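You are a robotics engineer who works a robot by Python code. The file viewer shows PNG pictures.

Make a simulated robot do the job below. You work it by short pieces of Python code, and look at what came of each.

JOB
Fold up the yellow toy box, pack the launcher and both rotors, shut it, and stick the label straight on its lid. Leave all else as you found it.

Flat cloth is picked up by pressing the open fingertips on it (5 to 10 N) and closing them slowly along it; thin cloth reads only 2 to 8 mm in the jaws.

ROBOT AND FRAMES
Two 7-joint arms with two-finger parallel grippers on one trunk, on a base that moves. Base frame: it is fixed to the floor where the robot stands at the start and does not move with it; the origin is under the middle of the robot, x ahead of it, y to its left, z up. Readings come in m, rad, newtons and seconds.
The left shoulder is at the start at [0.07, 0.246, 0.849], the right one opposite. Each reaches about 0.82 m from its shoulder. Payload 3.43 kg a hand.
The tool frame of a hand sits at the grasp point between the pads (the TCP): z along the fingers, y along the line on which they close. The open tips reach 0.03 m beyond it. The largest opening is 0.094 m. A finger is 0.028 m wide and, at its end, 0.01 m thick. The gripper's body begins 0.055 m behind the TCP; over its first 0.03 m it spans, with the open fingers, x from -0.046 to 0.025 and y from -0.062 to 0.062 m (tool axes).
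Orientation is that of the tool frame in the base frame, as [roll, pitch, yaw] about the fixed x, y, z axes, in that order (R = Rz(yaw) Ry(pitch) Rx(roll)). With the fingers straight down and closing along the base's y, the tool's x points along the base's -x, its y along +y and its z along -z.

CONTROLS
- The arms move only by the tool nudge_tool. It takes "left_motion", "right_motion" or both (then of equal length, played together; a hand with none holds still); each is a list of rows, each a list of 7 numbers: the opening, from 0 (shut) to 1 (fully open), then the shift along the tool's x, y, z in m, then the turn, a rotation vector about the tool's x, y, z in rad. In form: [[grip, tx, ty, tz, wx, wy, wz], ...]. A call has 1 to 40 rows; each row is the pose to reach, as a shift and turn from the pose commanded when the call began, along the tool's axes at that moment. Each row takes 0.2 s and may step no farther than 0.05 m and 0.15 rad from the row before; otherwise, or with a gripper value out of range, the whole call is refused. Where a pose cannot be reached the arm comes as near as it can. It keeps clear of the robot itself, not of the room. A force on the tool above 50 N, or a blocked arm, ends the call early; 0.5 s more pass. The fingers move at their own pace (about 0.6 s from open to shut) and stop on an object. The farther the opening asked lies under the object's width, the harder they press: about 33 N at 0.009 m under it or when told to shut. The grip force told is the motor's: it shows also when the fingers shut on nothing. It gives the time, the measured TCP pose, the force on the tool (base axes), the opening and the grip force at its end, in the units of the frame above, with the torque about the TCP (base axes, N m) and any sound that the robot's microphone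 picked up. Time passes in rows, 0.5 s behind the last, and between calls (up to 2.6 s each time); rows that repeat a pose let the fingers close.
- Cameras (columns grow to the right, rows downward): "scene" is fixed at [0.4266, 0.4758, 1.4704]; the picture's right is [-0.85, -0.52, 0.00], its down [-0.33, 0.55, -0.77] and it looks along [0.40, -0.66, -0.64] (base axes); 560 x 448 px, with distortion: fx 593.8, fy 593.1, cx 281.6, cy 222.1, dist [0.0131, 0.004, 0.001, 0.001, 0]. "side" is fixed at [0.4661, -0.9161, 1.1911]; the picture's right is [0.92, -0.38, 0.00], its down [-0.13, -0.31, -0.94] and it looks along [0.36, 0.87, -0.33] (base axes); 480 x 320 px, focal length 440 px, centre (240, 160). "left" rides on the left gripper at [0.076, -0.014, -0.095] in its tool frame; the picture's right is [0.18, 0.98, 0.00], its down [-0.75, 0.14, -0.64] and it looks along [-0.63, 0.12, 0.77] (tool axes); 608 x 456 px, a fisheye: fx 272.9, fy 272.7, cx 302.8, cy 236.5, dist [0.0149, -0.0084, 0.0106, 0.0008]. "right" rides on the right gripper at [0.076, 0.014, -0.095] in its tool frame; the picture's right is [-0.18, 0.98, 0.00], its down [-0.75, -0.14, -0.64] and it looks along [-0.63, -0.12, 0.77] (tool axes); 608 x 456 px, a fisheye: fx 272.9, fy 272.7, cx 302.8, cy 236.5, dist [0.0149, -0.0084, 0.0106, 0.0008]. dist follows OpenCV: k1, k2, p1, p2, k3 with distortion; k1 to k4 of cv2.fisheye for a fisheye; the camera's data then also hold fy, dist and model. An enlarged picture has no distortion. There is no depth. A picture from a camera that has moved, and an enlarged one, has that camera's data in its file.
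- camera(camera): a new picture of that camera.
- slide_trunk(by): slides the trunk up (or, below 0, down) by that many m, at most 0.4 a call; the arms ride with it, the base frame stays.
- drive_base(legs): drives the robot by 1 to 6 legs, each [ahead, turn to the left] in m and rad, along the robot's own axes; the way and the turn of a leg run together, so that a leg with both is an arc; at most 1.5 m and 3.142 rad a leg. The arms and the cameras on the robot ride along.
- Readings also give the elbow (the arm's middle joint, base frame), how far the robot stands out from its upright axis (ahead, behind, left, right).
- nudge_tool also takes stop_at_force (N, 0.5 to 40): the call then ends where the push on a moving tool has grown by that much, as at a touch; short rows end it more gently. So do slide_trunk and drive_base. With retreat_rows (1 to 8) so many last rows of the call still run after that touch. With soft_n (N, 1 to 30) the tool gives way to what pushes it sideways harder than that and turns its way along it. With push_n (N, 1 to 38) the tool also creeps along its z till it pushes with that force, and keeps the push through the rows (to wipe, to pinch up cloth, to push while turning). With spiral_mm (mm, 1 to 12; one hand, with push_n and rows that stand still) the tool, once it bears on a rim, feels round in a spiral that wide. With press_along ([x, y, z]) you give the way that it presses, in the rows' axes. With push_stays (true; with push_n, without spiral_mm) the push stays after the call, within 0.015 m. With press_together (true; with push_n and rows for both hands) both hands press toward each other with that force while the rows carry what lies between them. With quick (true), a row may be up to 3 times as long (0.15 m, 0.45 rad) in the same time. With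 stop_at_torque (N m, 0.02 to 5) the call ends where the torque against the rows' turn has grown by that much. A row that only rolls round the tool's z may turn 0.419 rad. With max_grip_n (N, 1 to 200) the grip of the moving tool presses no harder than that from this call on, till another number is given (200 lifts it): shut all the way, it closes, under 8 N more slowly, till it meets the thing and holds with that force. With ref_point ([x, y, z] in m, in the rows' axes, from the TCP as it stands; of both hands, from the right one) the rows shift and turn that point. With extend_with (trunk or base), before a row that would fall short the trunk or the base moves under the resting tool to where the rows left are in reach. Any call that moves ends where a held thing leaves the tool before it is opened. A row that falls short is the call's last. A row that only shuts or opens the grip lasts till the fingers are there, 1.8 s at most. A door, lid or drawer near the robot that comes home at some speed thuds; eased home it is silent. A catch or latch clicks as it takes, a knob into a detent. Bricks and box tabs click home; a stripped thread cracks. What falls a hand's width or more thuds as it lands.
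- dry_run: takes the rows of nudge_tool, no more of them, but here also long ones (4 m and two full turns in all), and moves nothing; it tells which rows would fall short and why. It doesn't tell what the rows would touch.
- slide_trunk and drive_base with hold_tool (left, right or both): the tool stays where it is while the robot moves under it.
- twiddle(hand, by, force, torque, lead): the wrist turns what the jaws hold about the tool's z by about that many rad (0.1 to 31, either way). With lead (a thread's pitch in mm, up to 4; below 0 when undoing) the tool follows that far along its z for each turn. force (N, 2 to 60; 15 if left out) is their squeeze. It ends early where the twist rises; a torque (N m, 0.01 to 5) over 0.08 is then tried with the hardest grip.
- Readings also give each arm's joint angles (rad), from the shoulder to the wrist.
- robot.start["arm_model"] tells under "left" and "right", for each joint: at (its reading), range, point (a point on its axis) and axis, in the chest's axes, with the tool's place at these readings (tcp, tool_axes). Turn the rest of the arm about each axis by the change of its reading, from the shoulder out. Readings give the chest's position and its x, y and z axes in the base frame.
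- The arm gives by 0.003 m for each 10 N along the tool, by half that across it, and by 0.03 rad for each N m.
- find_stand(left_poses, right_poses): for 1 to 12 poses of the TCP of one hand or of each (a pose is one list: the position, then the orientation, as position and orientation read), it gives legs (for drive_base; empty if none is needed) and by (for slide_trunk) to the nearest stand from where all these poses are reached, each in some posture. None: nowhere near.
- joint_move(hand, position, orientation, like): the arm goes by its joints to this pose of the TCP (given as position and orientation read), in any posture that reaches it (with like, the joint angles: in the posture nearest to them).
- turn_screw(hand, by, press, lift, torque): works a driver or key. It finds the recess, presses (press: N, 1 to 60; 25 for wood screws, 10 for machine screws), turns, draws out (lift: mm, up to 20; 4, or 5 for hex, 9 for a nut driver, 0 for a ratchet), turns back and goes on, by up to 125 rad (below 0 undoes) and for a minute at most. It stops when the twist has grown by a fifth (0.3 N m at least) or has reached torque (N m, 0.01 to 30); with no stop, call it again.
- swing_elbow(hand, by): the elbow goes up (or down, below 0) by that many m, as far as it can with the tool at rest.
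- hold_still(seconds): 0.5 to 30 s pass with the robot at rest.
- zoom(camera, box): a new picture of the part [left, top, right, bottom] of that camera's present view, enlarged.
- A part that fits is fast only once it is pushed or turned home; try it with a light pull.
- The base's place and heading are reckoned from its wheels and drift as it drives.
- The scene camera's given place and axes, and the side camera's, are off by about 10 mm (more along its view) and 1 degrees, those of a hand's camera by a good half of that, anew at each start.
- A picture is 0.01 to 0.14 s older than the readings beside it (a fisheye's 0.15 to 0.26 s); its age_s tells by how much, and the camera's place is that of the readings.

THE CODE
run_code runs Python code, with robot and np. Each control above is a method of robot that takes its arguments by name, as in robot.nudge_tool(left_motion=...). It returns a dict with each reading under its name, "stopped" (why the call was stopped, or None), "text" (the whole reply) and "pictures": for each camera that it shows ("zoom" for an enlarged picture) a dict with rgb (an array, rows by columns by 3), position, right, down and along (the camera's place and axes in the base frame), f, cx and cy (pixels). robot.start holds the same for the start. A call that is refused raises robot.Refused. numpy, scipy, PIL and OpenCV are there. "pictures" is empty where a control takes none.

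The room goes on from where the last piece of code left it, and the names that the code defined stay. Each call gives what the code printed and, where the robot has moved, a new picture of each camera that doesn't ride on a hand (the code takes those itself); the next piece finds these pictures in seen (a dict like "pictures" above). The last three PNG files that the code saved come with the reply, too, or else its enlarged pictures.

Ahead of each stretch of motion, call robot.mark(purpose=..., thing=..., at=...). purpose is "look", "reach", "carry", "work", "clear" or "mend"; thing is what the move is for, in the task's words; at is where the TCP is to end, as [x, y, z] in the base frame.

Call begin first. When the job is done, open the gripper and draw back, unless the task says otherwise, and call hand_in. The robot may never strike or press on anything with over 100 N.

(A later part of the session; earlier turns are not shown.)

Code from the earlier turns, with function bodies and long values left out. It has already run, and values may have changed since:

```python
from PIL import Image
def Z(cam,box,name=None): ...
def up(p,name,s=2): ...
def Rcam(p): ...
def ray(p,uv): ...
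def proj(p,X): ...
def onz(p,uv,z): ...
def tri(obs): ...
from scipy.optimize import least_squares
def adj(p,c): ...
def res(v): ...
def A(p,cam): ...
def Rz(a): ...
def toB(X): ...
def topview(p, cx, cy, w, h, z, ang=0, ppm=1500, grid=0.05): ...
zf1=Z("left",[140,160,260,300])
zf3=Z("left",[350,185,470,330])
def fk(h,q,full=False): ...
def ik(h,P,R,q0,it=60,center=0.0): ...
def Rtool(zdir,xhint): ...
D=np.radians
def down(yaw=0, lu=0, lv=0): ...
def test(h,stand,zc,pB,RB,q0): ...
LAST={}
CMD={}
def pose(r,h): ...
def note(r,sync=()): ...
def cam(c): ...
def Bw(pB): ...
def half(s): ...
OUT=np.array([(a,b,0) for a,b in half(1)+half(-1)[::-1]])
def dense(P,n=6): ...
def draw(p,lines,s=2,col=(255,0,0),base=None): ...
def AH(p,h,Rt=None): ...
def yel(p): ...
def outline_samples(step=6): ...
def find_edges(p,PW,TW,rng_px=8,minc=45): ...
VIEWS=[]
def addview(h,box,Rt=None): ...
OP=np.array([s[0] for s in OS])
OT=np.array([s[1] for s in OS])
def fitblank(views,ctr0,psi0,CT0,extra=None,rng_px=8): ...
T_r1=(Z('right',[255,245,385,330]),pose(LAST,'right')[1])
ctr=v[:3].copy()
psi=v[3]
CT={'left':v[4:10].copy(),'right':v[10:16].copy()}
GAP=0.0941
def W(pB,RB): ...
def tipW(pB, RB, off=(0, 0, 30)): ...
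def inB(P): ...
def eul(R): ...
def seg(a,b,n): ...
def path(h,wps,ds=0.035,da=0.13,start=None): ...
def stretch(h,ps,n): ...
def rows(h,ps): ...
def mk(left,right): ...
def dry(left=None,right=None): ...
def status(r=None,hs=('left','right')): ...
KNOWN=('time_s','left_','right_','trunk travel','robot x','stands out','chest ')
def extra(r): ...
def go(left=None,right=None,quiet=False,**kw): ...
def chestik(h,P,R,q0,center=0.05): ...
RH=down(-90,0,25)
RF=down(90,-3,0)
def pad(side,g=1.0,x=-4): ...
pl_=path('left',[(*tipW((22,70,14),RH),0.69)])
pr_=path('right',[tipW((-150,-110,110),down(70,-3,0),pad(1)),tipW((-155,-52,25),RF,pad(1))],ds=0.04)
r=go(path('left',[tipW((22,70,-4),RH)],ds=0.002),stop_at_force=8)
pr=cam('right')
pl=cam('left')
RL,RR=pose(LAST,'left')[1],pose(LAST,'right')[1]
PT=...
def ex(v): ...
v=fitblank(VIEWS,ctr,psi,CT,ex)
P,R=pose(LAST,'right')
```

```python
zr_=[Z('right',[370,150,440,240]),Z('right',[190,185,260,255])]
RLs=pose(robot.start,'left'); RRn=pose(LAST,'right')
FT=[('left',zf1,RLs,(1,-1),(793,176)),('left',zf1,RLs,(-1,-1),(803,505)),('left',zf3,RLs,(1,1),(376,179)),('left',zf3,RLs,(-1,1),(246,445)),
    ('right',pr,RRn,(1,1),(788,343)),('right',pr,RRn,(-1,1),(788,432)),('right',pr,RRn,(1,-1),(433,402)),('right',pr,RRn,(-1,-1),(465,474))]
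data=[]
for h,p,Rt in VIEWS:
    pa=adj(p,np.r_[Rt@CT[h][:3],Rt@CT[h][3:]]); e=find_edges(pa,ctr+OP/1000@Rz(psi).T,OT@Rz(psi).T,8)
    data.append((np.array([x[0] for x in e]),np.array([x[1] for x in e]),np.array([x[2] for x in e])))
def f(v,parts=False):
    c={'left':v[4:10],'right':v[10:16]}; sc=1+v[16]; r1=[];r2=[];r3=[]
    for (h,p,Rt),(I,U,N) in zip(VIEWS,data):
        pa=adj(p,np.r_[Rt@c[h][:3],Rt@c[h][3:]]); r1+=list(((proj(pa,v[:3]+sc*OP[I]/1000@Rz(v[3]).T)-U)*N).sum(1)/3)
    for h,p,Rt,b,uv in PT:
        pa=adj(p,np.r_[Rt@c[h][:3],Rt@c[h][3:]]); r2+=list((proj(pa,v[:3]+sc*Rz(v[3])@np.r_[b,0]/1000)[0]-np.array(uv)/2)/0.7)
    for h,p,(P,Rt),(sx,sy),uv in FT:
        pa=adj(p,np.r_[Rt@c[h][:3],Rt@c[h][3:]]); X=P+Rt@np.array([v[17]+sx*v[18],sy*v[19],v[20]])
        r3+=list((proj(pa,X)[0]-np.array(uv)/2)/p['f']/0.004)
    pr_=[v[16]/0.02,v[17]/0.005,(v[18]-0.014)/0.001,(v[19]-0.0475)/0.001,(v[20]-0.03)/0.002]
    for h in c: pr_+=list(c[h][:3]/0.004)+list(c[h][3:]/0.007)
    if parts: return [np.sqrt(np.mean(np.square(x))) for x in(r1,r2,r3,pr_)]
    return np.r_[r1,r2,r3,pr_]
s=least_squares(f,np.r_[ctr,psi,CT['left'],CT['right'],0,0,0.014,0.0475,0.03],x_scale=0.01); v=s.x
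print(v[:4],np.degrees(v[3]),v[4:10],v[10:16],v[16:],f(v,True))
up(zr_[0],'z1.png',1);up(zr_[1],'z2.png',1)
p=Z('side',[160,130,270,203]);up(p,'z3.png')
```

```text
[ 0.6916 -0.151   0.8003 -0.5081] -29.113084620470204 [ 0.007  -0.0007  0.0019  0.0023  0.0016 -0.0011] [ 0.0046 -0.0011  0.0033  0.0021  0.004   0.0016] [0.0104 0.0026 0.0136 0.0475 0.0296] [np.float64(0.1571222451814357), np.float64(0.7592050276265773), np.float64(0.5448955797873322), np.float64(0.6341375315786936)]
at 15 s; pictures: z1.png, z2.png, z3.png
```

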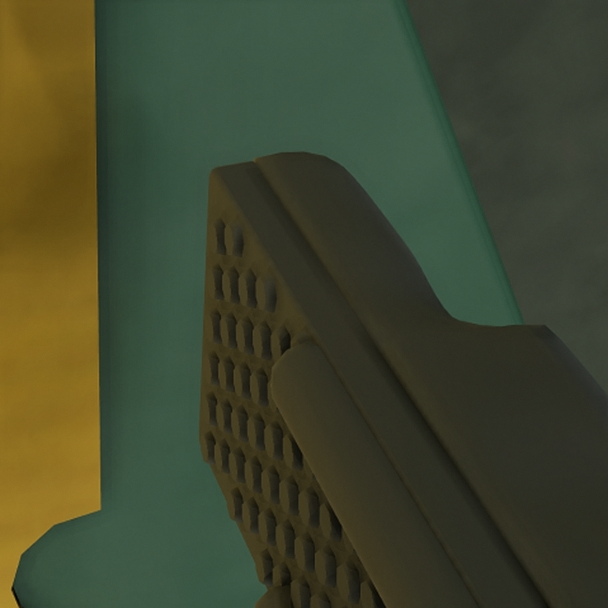

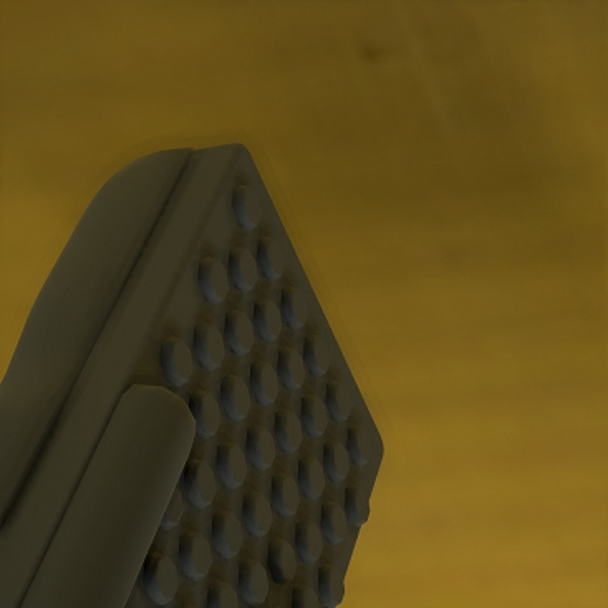

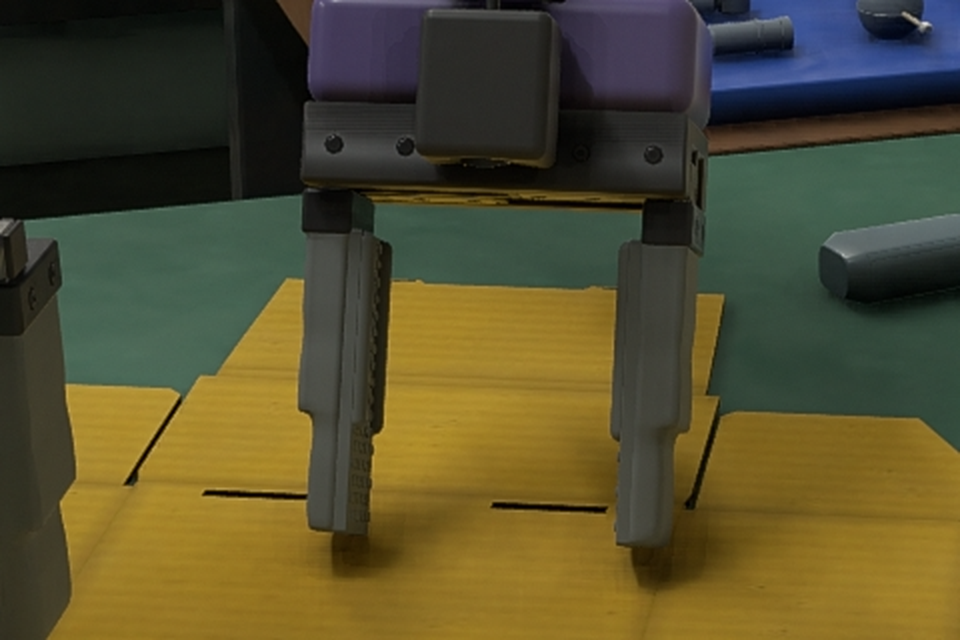

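```python
s=least_squares(lambda v:np.r_[f(v),v[17]/0.001],s.x,x_scale=0.01); v=s.x
print(v[:4],np.degrees(v[3]),v[4:10],v[10:16],v[16:],f(v,True))
ctr=v[:3].copy(); psi=v[3]; CT={'left':v[4:10].copy(),'right':v[10:16].copy()}; KS=1+v[16]; OUT0=OUT.copy(); OUT=OUT0*KS
def pad(side,g=1.0,x=0): return (x,side*g*GAP*500,30)
def extra(r):
    x=[l for l in r['text'].split('\n') if not l.startswith(KNOWN) and 'joints allow' not in l and l!=r.get('stopped')]
    if x or r.get('stopped'): print(' >>',r.get('stopped'),'|',' | '.join(x))
status()
robot.mark(purpose="work",thing="hold the box floor down",at=tipW((20,72,-3),RH,(14,0,30))[0].tolist())
pl_=path('left',[tipW((20,78,2),RH,(14,0,30)),tipW((20,78,-3),RH,(14,0,30))],ds=0.003)
pr_=path('right',[tipW((-153,-52,3),RF,pad(1))],ds=0.008)
go(pl_,pr_)
pr=cam('right'); Image.fromarray(draw(AH(pr,'right'),[Bw(OUT)])).save('z1.png')
```

```text
[ 0.6916 -0.1508  0.801  -0.5079] -29.10093525098891 [ 0.0067 -0.001   0.0012  0.0017  0.0023 -0.0015] [ 0.0044 -0.0011  0.0026  0.0019  0.0046  0.0013] [0.0101 0.0012 0.0138 0.0482 0.0308] [np.float64(0.16185670093427465), np.float64(0.7791566833862803), np.float64(0.5681505960289215), np.float64(0.6149065671963571)]
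 l tcp [29.  83.5 35.3] err [0. 0. 0.] 0.0 F [ 0.6 -0.   0.4] T [-0.02 -0.01 -0.01] gap 0.065 0.0 q [2.1 0.4 0.7 1.5 2.4 1.1 1.5]
 r tcp [-104.6  -55.    65.9] err [0.1 0.1 2. ] 0.004 F [ 0.4  0.3 -0.5] T [ 0.01 -0.   -0.03] gap 0.0942 0.0 q [ 2.   0.4  1.2  2.1 -0.8 -1.5  0.7]
 l tcp [18.7 78.6 34.6] err [-1.3  0.6  4.5] 0.002 F [ 1.2  1.  10.7] T [ 0.05 -0.04 -0.02] gap 0.0651 0.1 q [2.1 0.4 0.7 1.6 2.4 1.  1.5]
 r tcp [-107.5  -51.8   36.1] err [0.1 0.2 0.7] 0.005 F [0.4 0.3 0.3] T [-0.02  0.04  0.02] gap 0.0942 0.0 q [ 2.   0.4  1.2  2.1 -0.9 -1.5  0.7]
at 17 s; pictures: scene, side, z1.png
```

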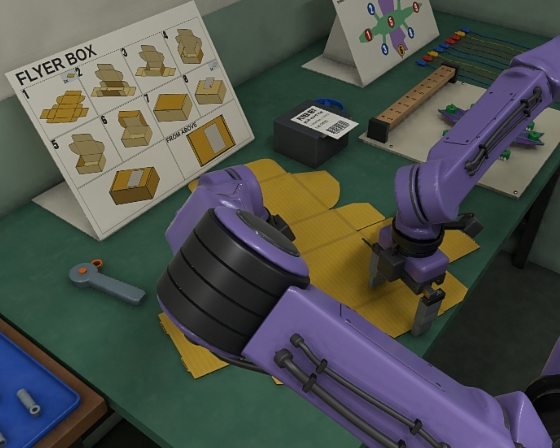

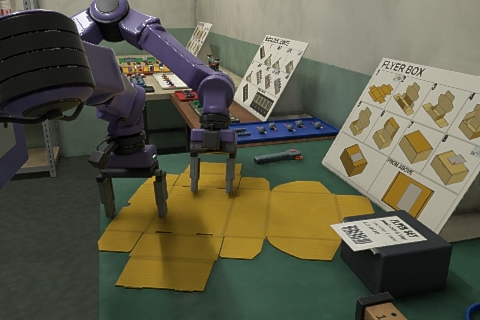

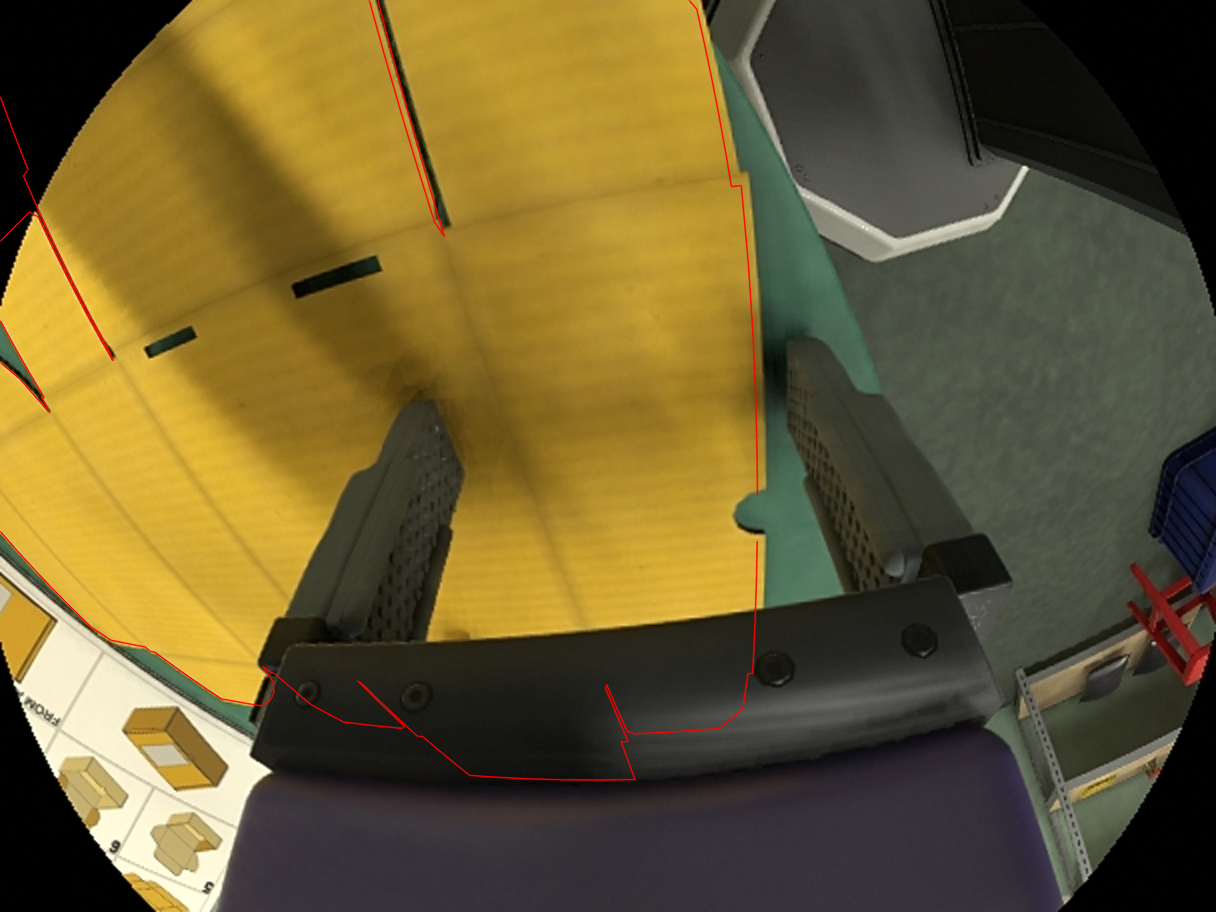

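```python
def refit(obs,z=None,show=True):
    # obs: (adjusted pic, box point mm, pixel); fits x,y,psi of the box
    global ctr,psi
    def g(x):
        c=np.r_[x[:2],ctr[2]]; return np.concatenate([(proj(p,c+Rz(x[2])@np.array(b,float)/1000)[0]-np.array(uv))/p['f'] for p,b,uv in obs])
    s=least_squares(g,np.r_[ctr[:2],psi],x_scale=0.01)
    if show: print('shift',inB(np.r_[s.x[:2],ctr[2]]).round(1),'turn',np.degrees(s.x[2]-psi).round(2),'res(mrad)',(s.fun*1000).round(0))
    ctr=np.r_[s.x[:2],ctr[2]]; psi=s.x[2]
ctr[2]=0.8028
pa=AH(pr,'right')
refit([(pa,KS*np.r_[b,0],np.array(uv)/2) for b,uv in[((-73,-107.8),(447,226)),((-145.3,-107.3),(748,173)),((-37.4,-103.3),(337,277)),((37.4,-103.3),(171,342)),((-145.3,-11),(765,490)),((-145.3,11),(765,533)),((72.9,-107.8),(113,358))]])
def tip(h,off):
    P,R=pose(LAST,h); return inB(P+R@np.array(off)/1000)
print(tip('right',pad(1)))
robot.mark(purpose="reach",thing="front wall's edge",at=tipW((-146,-50,-3),RF,pad(1))[0].tolist())
go(right=path('right',[tipW((-150.5,-50,-3.6),RF,pad(1))],ds=0.002)); print(tip('right',pad(1)),tip('right',pad(-1)))
```

```text
shift [-3.2 -2.2  0. ] turn 0.44 res(mrad) [-3.  0.  6. -1. -7.  2. -6.  3.  5.  1.  4.  8. -3. -1.]
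[-150.2798  -48.3594    2.05  ]
 r tcp [-105.3  -49.9   30.8] err [-0.2  0.1  2. ] 0.002 F [ 0.  -0.1  0.7] T [-0.    0.01  0.01] gap 0.0942 0.0 q [ 2.   0.4  1.2  2.1 -1.  -1.5  0.7]
[-150.7589  -49.9087   -1.541 ] [-56.7793 -49.8993   3.2178]
at 18 s; pictures: scene, side
```

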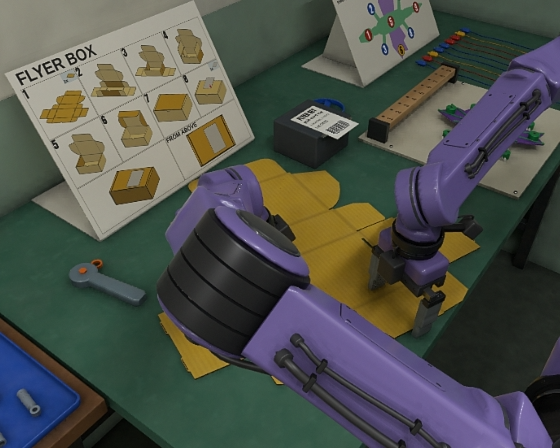

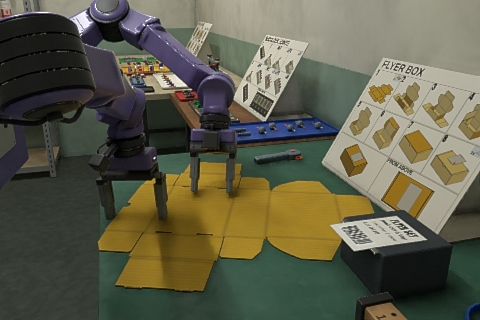

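```python
ps=path('right',[tipW((-149,-50,-4.8),RF,pad(1)),tipW((-145,-50,-4.6),RF,pad(1))],ds=0.0015)
go(right=ps); print(tip('right',pad(1)),tip('right',pad(-1))); status()
up(Z('right',[360,150,430,230]),'z1.png',1)
up(Z('side',[85,190,145,230]),'z2.png',2)
```

```text
r tcp [-100.4  -50.4   30.1] err [-0.8 -0.4  2.3] 0.005 F [-1.3 -0.4 -0.2] T [ 0.02  0.03 -0.01] gap 0.0942 0.1 q [ 2.   0.4  1.2  2.1 -1.  -1.5  0.7]
[-145.9703  -50.2268   -2.1498] [-51.9816 -50.4239   2.4209]
 l tcp [22.4 80.7 32.8] err [-1.3  0.6  4.5] 0.002 F [ 1.2  1.8 10. ] T [ 0.07 -0.08  0.02] gap 0.0651 0.4 q [2.1 0.4 0.7 1.6 2.4 1.  1.5]
 r tcp [-100.4  -50.4   30.1] err [-0.8 -0.4  2.3] 0.005 F [-1.3 -0.4 -0.2] T [ 0.02  0.03 -0.01] gap 0.0942 0.1 q [ 2.   0.4  1.2  2.1 -1.  -1.5  0.7]
at 19 s; pictures: scene, side, z1.png, z2.png
```

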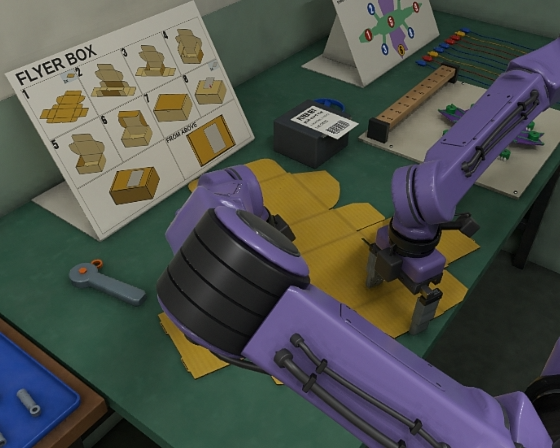

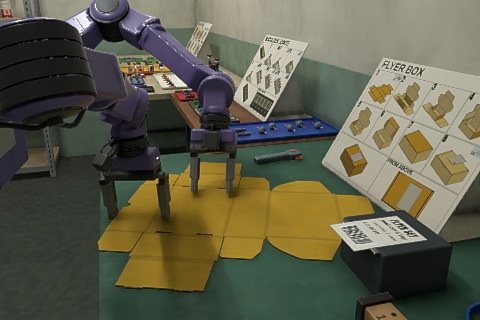

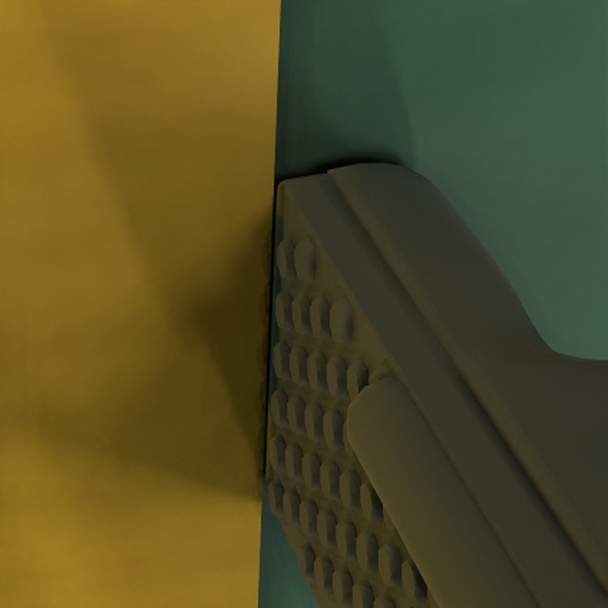

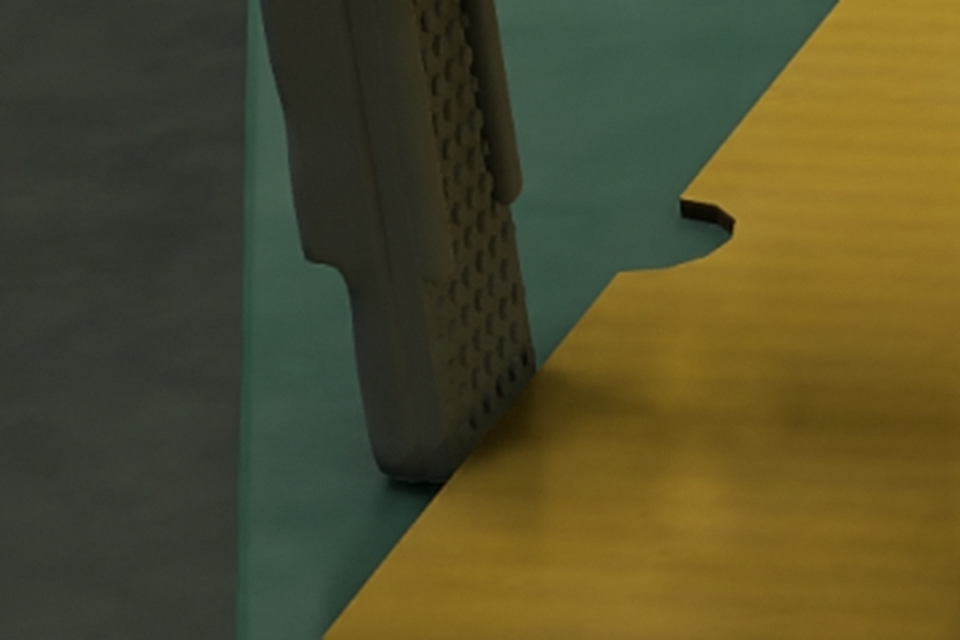

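```python
dz=-2.2
def arcF(phi,r,hu=-73.5,hw=-1.5,a0=-1.0): 
    a=D(phi+a0); return np.array([hu-r*np.cos(a),-50,hw+r*np.sin(a)+dz])
robot.mark(purpose="work",thing="fold up the front wall",at=tipW(arcF(50,70),RF,pad(1))[0].tolist())
go(right=path('right',[tipW((-143.2,-50,-5.5),RF,pad(1))],ds=0.001)); print(tip('right',pad(1)))
go(right=path('right',[tipW(arcF(p,69.7),RF,pad(1)) for p in np.arange(2,21,2.)])); print(tip('right',pad(1))); status(hs=['left'])
up(Z('right',[330,120,470,260]),'z1.png',1)
up(Z('side',[85,160,175,240]),'z2.png',2)
```

```text
r tcp [-100.3  -50.3   29.6] err [-2.5 -0.3  2.7] 0.006 F [-3.1  0.7  0. ] T [-0.05  0.15 -0.01] gap 0.0942 0.0 q [ 2.   0.4  1.2  2.1 -1.  -1.5  0.7]
[-145.8594  -50.1954   -2.5588]
 r tcp [-94.5 -49.8  55.1] err [-0.5  0.2  3.7] 0.002 F [ 0.6 -0.3  0.4] T [ 0.02  0.   -0.01] gap 0.0942 0.1 q [ 2.   0.4  1.2  2.1 -0.9 -1.5  0.6]
[-139.9445  -49.7754   22.7136]
 l tcp [22.6 80.4 32.8] err [-1.2  0.4  4.5] 0.005 F [ 1.3  1.5 10.7] T [ 0.05 -0.05  0.09] gap 0.0651 0.0 q [2.1 0.4 0.7 1.6 2.4 1.  1.5]
at 23 s; pictures: scene, side, z1.png, z2.png
```

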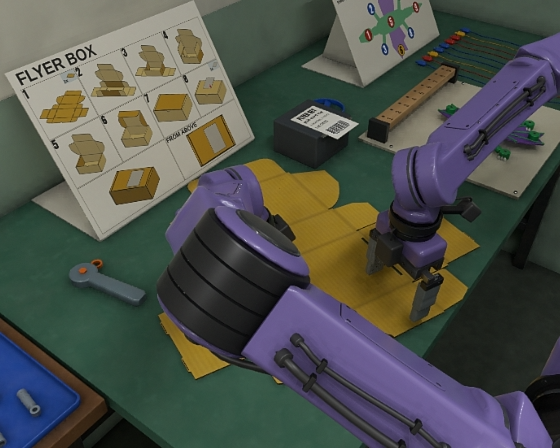

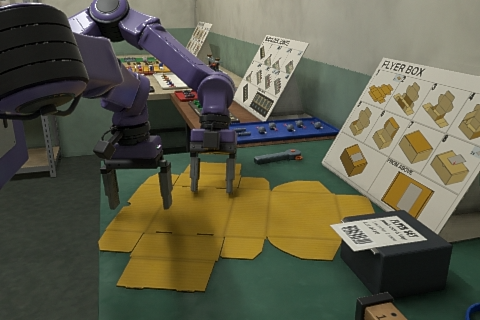

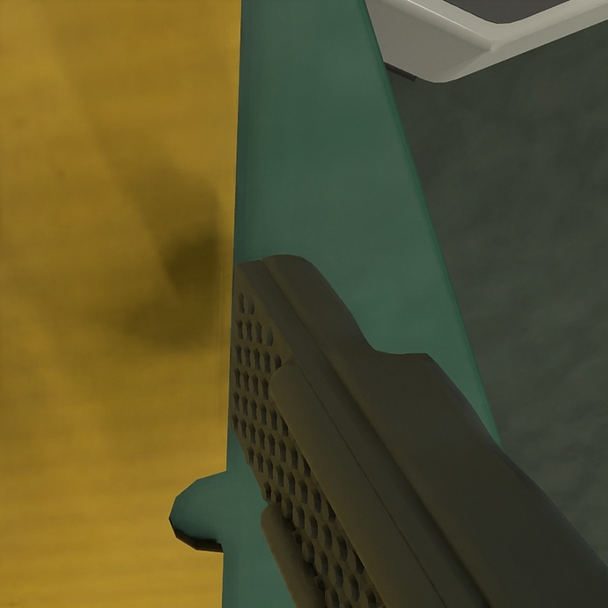

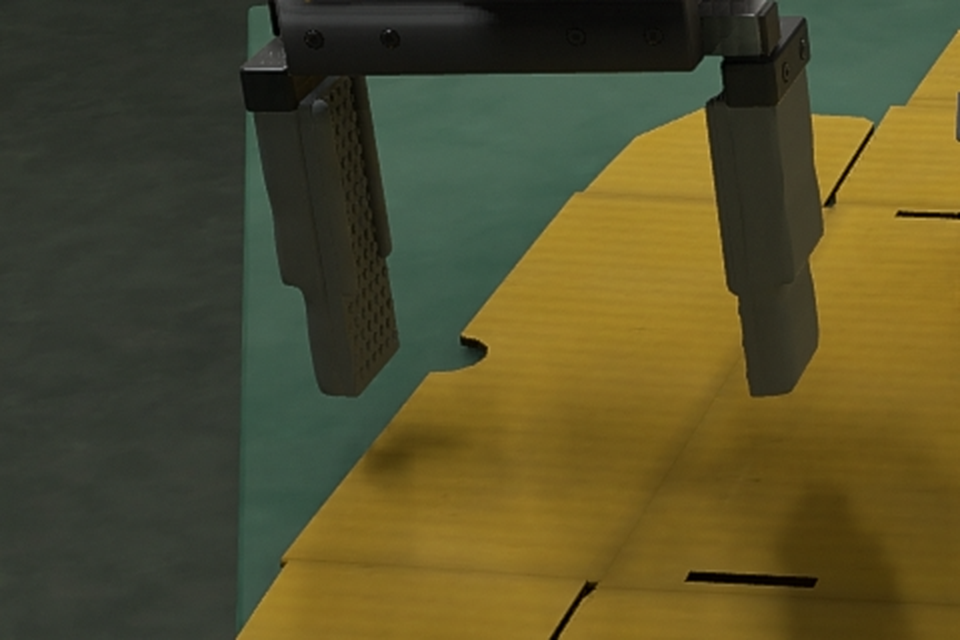

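```python
pr=cam('right'); pa=AH(pr,'right')
Image.fromarray(draw(pa,[Bw(OUT)])).save('z1.png')
TE=onz(AH(T_r1[0],'right',T_r1[1]),[(0,0)],0.8)
pe=Z('right',[330,120,470,260]); E=onz(AH(pe,'right'),[(365,0),(430,190),(500,448)],0.80); print(E)
h,p,Rt=VIEWS[1]
print(ctr,np.degrees(psi))
def moved(ps,c1,psi1):
    # carry poses rigidly with the box from its present pose to (c1,psi1)
    Rr=Rz(psi1-psi); return (c1+Rr@(ps[0]-ctr),Rr@ps[1])
c1=np.array([0.634,-0.14,ctr[2]]); psi1=D(-14.5)
for b in[(-146.8,-50),(-146.8,-108),(-146.8,108),(-73.5,-112),(-73.5,-187)]: print(b,c1+Rz(psi1)@np.r_[b,0]/1000)
pl_=path('left',[moved(CMD['left'],c1,psi1)],ds=0.008)
RF2=down(90,-20,0)
pr_=path('right',[moved(tipW((-152,-50,12),RF2,pad(1)),c1,psi1)],ds=0.012)
t=dry(pl_,pr_)
print(chestik('right',*moved(tipW((-146,-50,-22),RF2,pad(1)),c1,psi1),LAST['right_joint angles']))
```

```text
[[ 0.5016 -0.1541  0.8   ]
 [ 0.5044 -0.122   0.8   ]
 [ 0.5122 -0.0648  0.8   ]]
[ 0.6877 -0.1512  0.8028] -28.662396040712036
(-146.8, -50) [ 0.4794 -0.1517  0.8028]
(-146.8, -108) [ 0.4648 -0.2078  0.8028]
(-146.8, 108) [0.5189 0.0013 0.8028]
(-73.5, -112) [ 0.5348 -0.23    0.8028]
(-73.5, -187) [ 0.516  -0.3026  0.8028]
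DRY 10 every row is in reach
(array([ 2.082 ,  0.4634,  1.1274,  2.4681, -1.3541, -1.4547,  0.855 ]), np.float64(2.494230927660909e-16))
at 23 s; pictures: scene, side, z1.png
```

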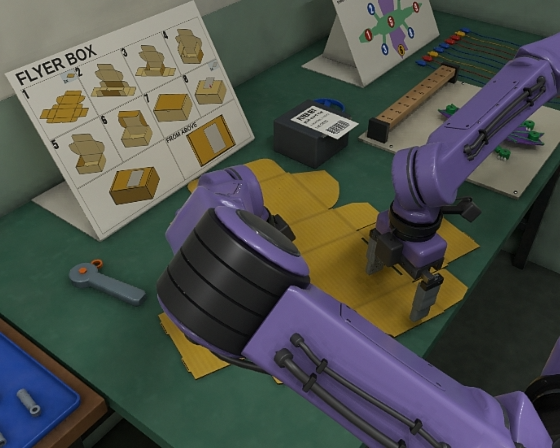

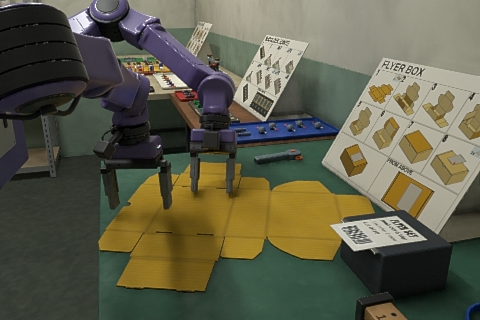

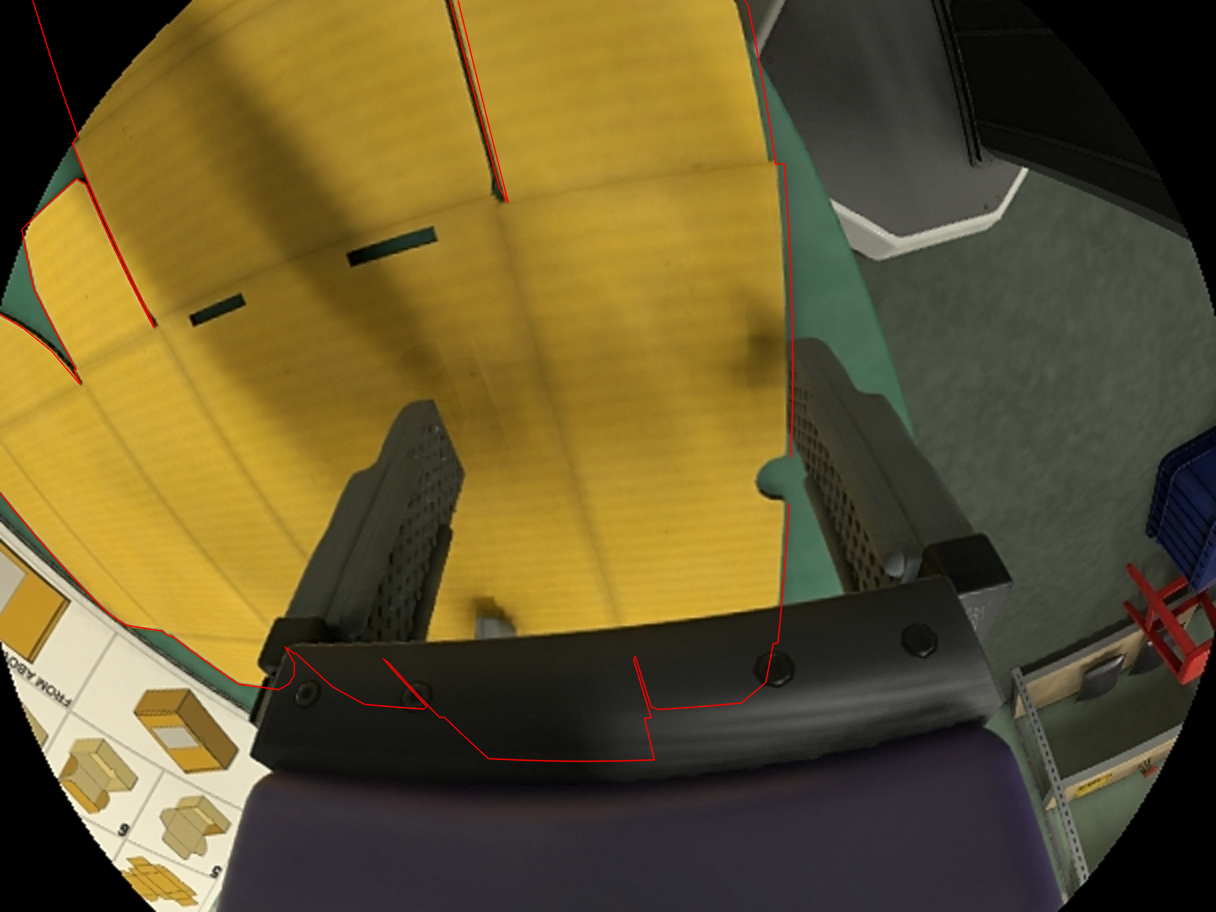

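```python
c1=np.array([0.637,-0.14,ctr[2]]); psi1=D(-14.5)
RF2=down(90,-15,0)
pl_=path('left',[moved(CMD['left'],c1,psi1)],ds=0.007)
pr_=path('right',[moved(tipW((-153,-50,12),RF2,pad(1)),c1,psi1)],ds=0.012)
robot.mark(purpose="carry",thing="yellow toy box blank, to the table's edge",at=pl_[-1][0].tolist())
go(pl_,pr_)
ctr=c1.copy();psi=psi1; status()
pr=cam('right'); pa=AH(pr,'right')
Image.fromarray(draw(pa,[Bw(OUT)])).save('z1.png')
```

```text
l tcp [-46.4  69.7  32.8] err [-0.   0.7  4.5] 0.003 F [3.2 1.2 9.4] T [ 0.07 -0.09 -0.05] gap 0.0652 0.2 q [2.4 0.5 0.6 2.  2.4 0.7 2. ]
 r tcp [-150.4  -92.8   56.2] err [-1.  -1.6  3. ] 0.005 F [ 0.4 -0.6  0.4] T [-0.02 -0.01 -0.01] gap 0.0942 0.1 q [ 2.1  0.5  1.2  2.4 -1.1 -1.5  0.7]
 l tcp [23.9 80.8 32.8] err [0.2 0.7 4.5] 0.003 F [3.4 0.4 9.4] T [ 0.05 -0.1  -0.05] gap 0.0652 0.2 q [2.4 0.5 0.6 2.  2.4 0.7 2. ]
 r tcp [-116.7  -51.3   56.2] err [-1.3 -1.3  3. ] 0.005 F [ 0.3 -0.7  0.4] T [-0.02 -0.01 -0.01] gap 0.0942 0.1 q [ 2.1  0.5  1.2  2.4 -1.1 -1.5  0.7]
at 25 s; pictures: scene, side, z1.png
```

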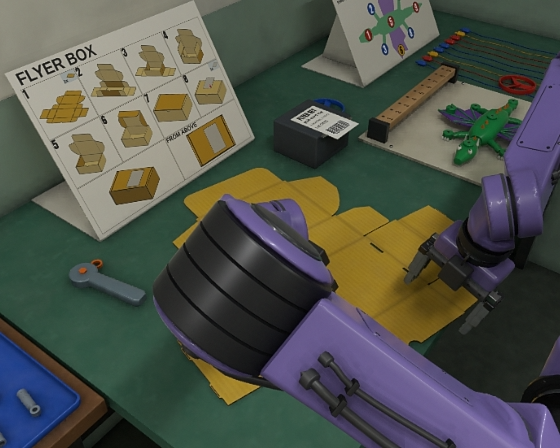

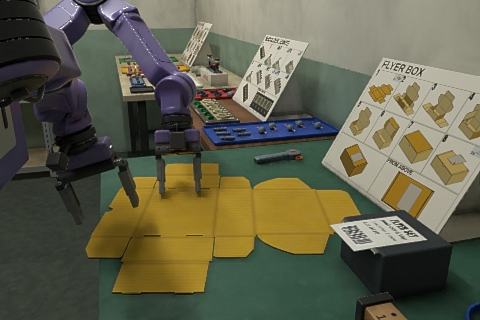

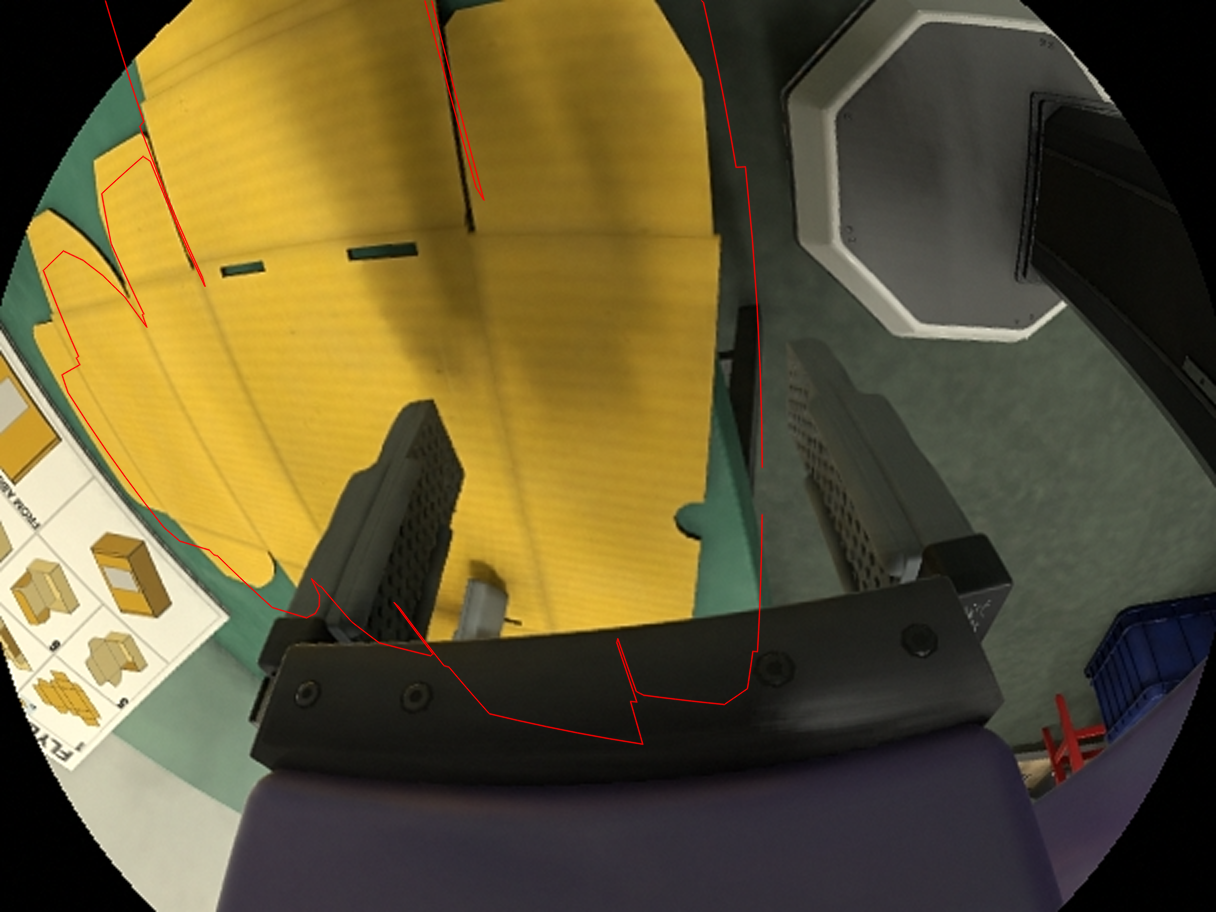

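```python
refit([(pa,KS*np.r_[b,0],np.array(uv)/2) for b,uv in[((-73,-107.8),(471,231)),((-145.3,-107.3),(720,236)),((-37.4,-103.3),(382,251)),((37.4,-103.3),(243,269)),((-145.3,-11),(705,501)),((-145.3,11),(700,541)),((72.9,-107.8),(193,268)),((147.5,-100),(129,296)),((-141,-149),(702,78))]])
print(ctr,np.degrees(psi)); status()
E2=onz(pa,np.array([(719,358),(748,460),(760,600)])/2,0.80); print(E2,inB(E2),inB(E))
pl=cam('left')
Image.fromarray(draw(AH(pl,'left'),[Bw(OUT)])).save('z1.png')
```

```text
shift [20.8 -1.7  0. ] turn -7.49 res(mrad) [-3.  3.  3.  1. -8.  3. -7.  2.  1.  3.  3.  3. -6.  1. -6.  2.  6. -5.]
[ 0.6567 -0.1469  0.8028] -21.993460637860526
 l tcp [-7.7 82.2 32.8] err [0.1 0.7 4.5] 0.003 F [3.3 0.8 9.4] T [ 0.06 -0.09 -0.05] gap 0.0652 0.2 q [2.4 0.5 0.6 2.  2.4 0.7 2. ]
 r tcp [-129.9  -67.1   56.2] err [-1.2 -1.5  3. ] 0.005 F [ 0.4 -0.6  0.4] T [-0.02 -0.01 -0.01] gap 0.0942 0.1 q [ 2.1  0.5  1.2  2.4 -1.1 -1.5  0.7]
[[ 0.494  -0.1563  0.8   ]
 [ 0.4968 -0.1162  0.8   ]
 [ 0.5121 -0.0376  0.8   ]] [[-147.3761  -69.6362   -2.8   ]
 [-159.8417  -31.3937   -2.8   ]
 [-175.0891   47.2006   -2.8   ]] [[-141.1223  -64.783    -2.8   ]
 [-150.5606  -33.9976   -2.8   ]
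 [-164.7935   21.9924   -2.8   ]]
at 25 s; pictures: z1.png
```

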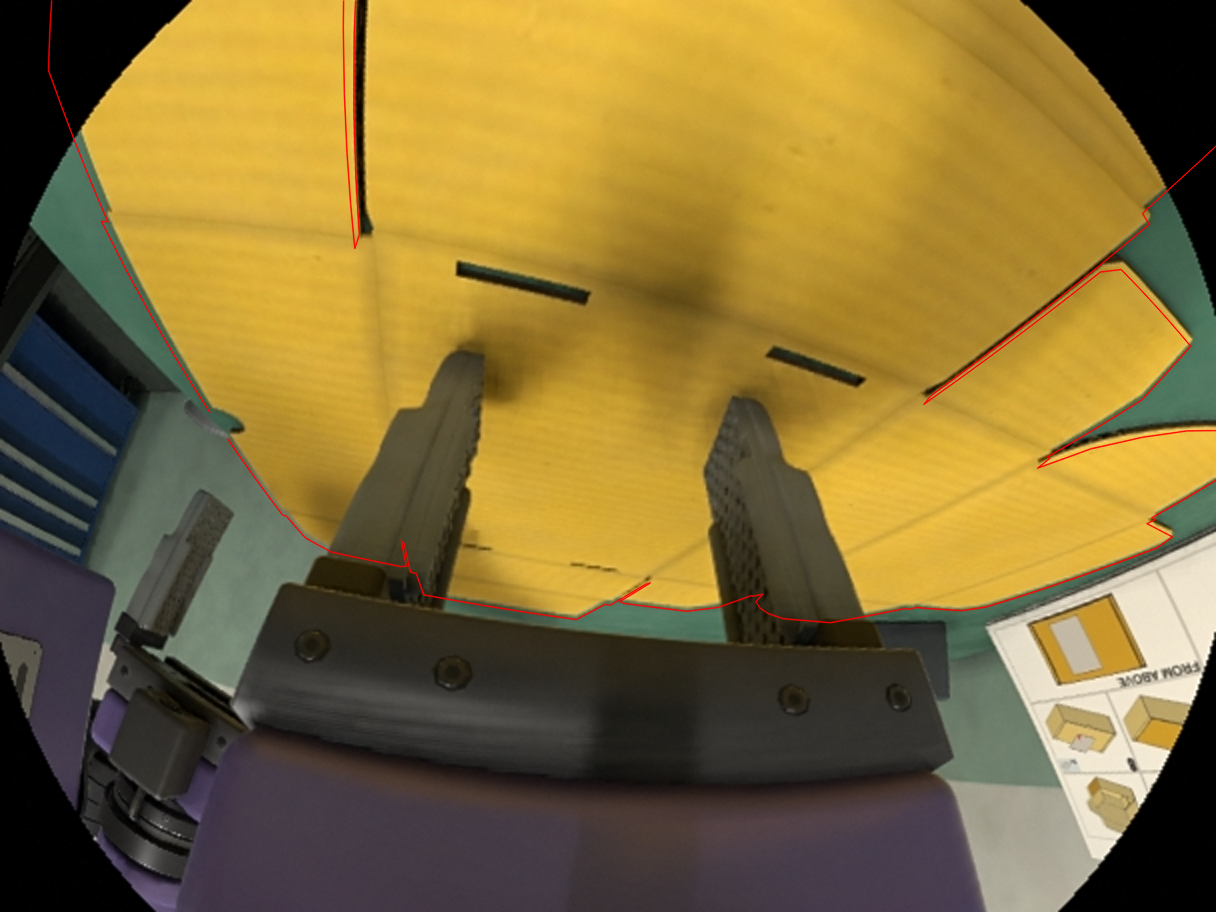

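```python
for th in(15,20,25,30):
    RF2=down(90,-th,0); q,e=chestik('right',*tipW((-141,-110,-17),RF2,pad(1)),LAST['right_joint angles']); print(th,q.round(2),round(e,4))
RH=down(-90,0,25)
pl_=path('left',[(CMD['left'][0]+[0,0,0.012],CMD['left'][1]),tipW((22,28,6),RH,(14,0,30))],ds=0.012)
RF2=down(90,-20,0)
pr_=path('right',[tipW((-160,-110,5),RF2,pad(1)),tipW((-150,-110,-19),RF2,pad(1))],ds=0.012)
t=dry(pl_,pr_)
```

```text
15 [ 2.08  0.68  1.09  2.47 -1.27 -1.48  0.75] 0.0
20 [ 2.11  0.65  1.07  2.51 -1.34 -1.51  0.86] 0.0038
25 [ 2.14  0.61  1.06  2.51 -1.41 -1.54  0.97] 0.0269
30 [ 2.18  0.56  1.04  2.51 -1.46 -1.58  1.1 ] 0.0482
DRY 7 right hand would fall short: row 3, 4, 5, 6, 7 (row 3: joint 4 at its end (1 is at the shoulder); short by 0.007 m and 0.017 rad; the last pose is in reach with the trunk moved by 0.05 m; with extend_with the robot looks for a place from which the rows are in reach)
at 25 s; pictures: scene, side
```

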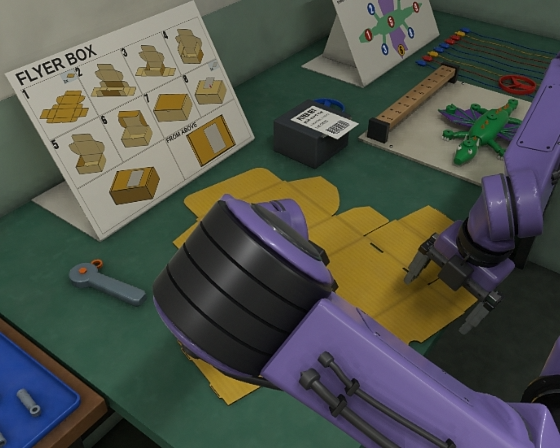

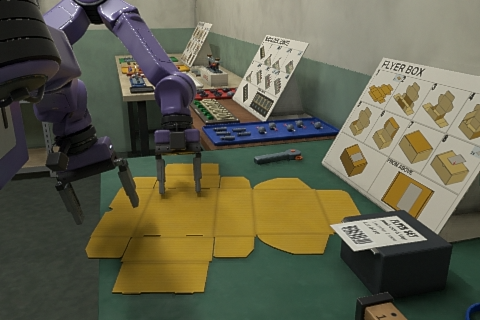

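```python
def ikz(h,P,R,dzc,q0=None):
    Rc=np.array(LAST['chest axes']).T; q,e=ik(h,Rc.T@(P-np.array(LAST['chest position'])-[0,0,dzc]),Rc.T@R,LAST[h+'_joint angles'] if q0 is None else q0,center=0.05); return q.round(2),round(e,4)
RF2=down(90,-28,0); RH=down(-90,0,18)
for d in(0.08,0.1,0.12):
    print(d,ikz('right',*tipW((-150,-110,-17),RF2,pad(1)),d),ikz('left',*tipW((22,28,0),RH,(14,0,30)),d))
```

```text
0.08 (array([ 1.98,  0.41,  0.86,  2.51, -1.76, -1.53,  1.25]), np.float64(0.0096)) (array([1.99, 0.29, 0.81, 1.69, 2.05, 0.8 , 2.15]), np.float64(0.0))
0.1 (array([ 1.93,  0.38,  0.82,  2.5 , -1.83, -1.52,  1.28]), np.float64(0.0)) (array([1.95, 0.27, 0.79, 1.67, 2.04, 0.77, 2.16]), np.float64(0.0))
0.12 (array([ 1.87,  0.35,  0.78,  2.46, -1.9 , -1.52,  1.31]), np.float64(0.0)) (array([1.91, 0.25, 0.77, 1.64, 2.04, 0.73, 2.16]), np.float64(0.0))
at 25 s; pictures: none, as the robot has not moved
```

```python
robot.mark(purpose="reach",thing="front wall of the yellow toy box, from below",at=tipW((-148,-110,-16),down(90,-25,0),pad(1))[0].tolist())
r=note(robot.slide_trunk(by=0.11,hold_tool='both'),('left','right')); extra(r); status()
RF2=down(90,-25,0); RH=down(-90,0,18)
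pl_=path('left',[(CMD['left'][0]+[0,0,0.010],CMD['left'][1]),tipW((22,28,7),RH,(14,0,30))],ds=0.012)
pr_=path('right',[tipW((-158,-108,5),RF2,pad(1)),tipW((-148,-110,-16),RF2,pad(1))],ds=0.012)
t=dry(pl_,pr_)
if 'every row' in t:
    go(pl_,pr_)
    robot.mark(purpose="work",thing="hold the box floor down",at=tipW((22,28,0),RH,(14,0,30))[0].tolist())
    go(path('left',[tipW((22,28,-8),RH,(14,0,30))],ds=0.004)); print(tip('right',pad(1)),tip('left',(14,0,30)))
pr=cam('right'); pa=AH(pr,'right')
Image.fromarray(draw(pa,[Bw(OUT)])).save('z1.png')
up(Z('side',[60,190,150,280]),'z2.png',2)
```

```text
l tcp [-7.9 82.2 32.8] err [0. 0. 0.] 0.0 F [2.  0.1 9.2] T [ 0.01 -0.13  0.  ] gap 0.0651 0.1 q [2.1 0.4 0.5 1.9 2.4 0.5 2. ]
 r tcp [-128.9  -65.8   55.5] err [0. 0. 0.] 0.0 F [-0.1  0.3 -0.1] T [ 0.   -0.03 -0.01] gap 0.0942 0.0 q [ 1.9  0.4  1.   2.4 -1.6 -1.4  0.9]
DRY 7 every row is in reach
 l tcp [20.9 24.3 37. ] err [-1.1  0.3 -2.9] 0.012 F [0.3 0.2 0.7] T [-0.03 -0.01  0.  ] gap 0.0651 0.1 q [2.  0.1 0.6 1.7 2.4 0.6 2. ]
 r tcp [-118.4 -110.2   30.3] err [-0.4 -0.2 -0.8] 0.005 F [0.  0.  0.4] T [-0.    0.05 -0.02] gap 0.0942 0.1 q [ 1.9  0.4  0.8  2.5 -1.8 -1.5  1.2]
 l tcp [19.8 21.6 32.7] err [-2.2 -2.4  7.8] 0.005 F [-0.2  0.8 25.5] T [ 0.14  0.05 -0.03] gap 0.065 0.1 q [2.  0.1 0.6 1.7 2.4 0.6 2. ]
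[-149.9075 -110.0767  -15.7111] [19.781  25.7765 -0.1408]
at 31 s; pictures: scene, side, z1.png, z2.png
```

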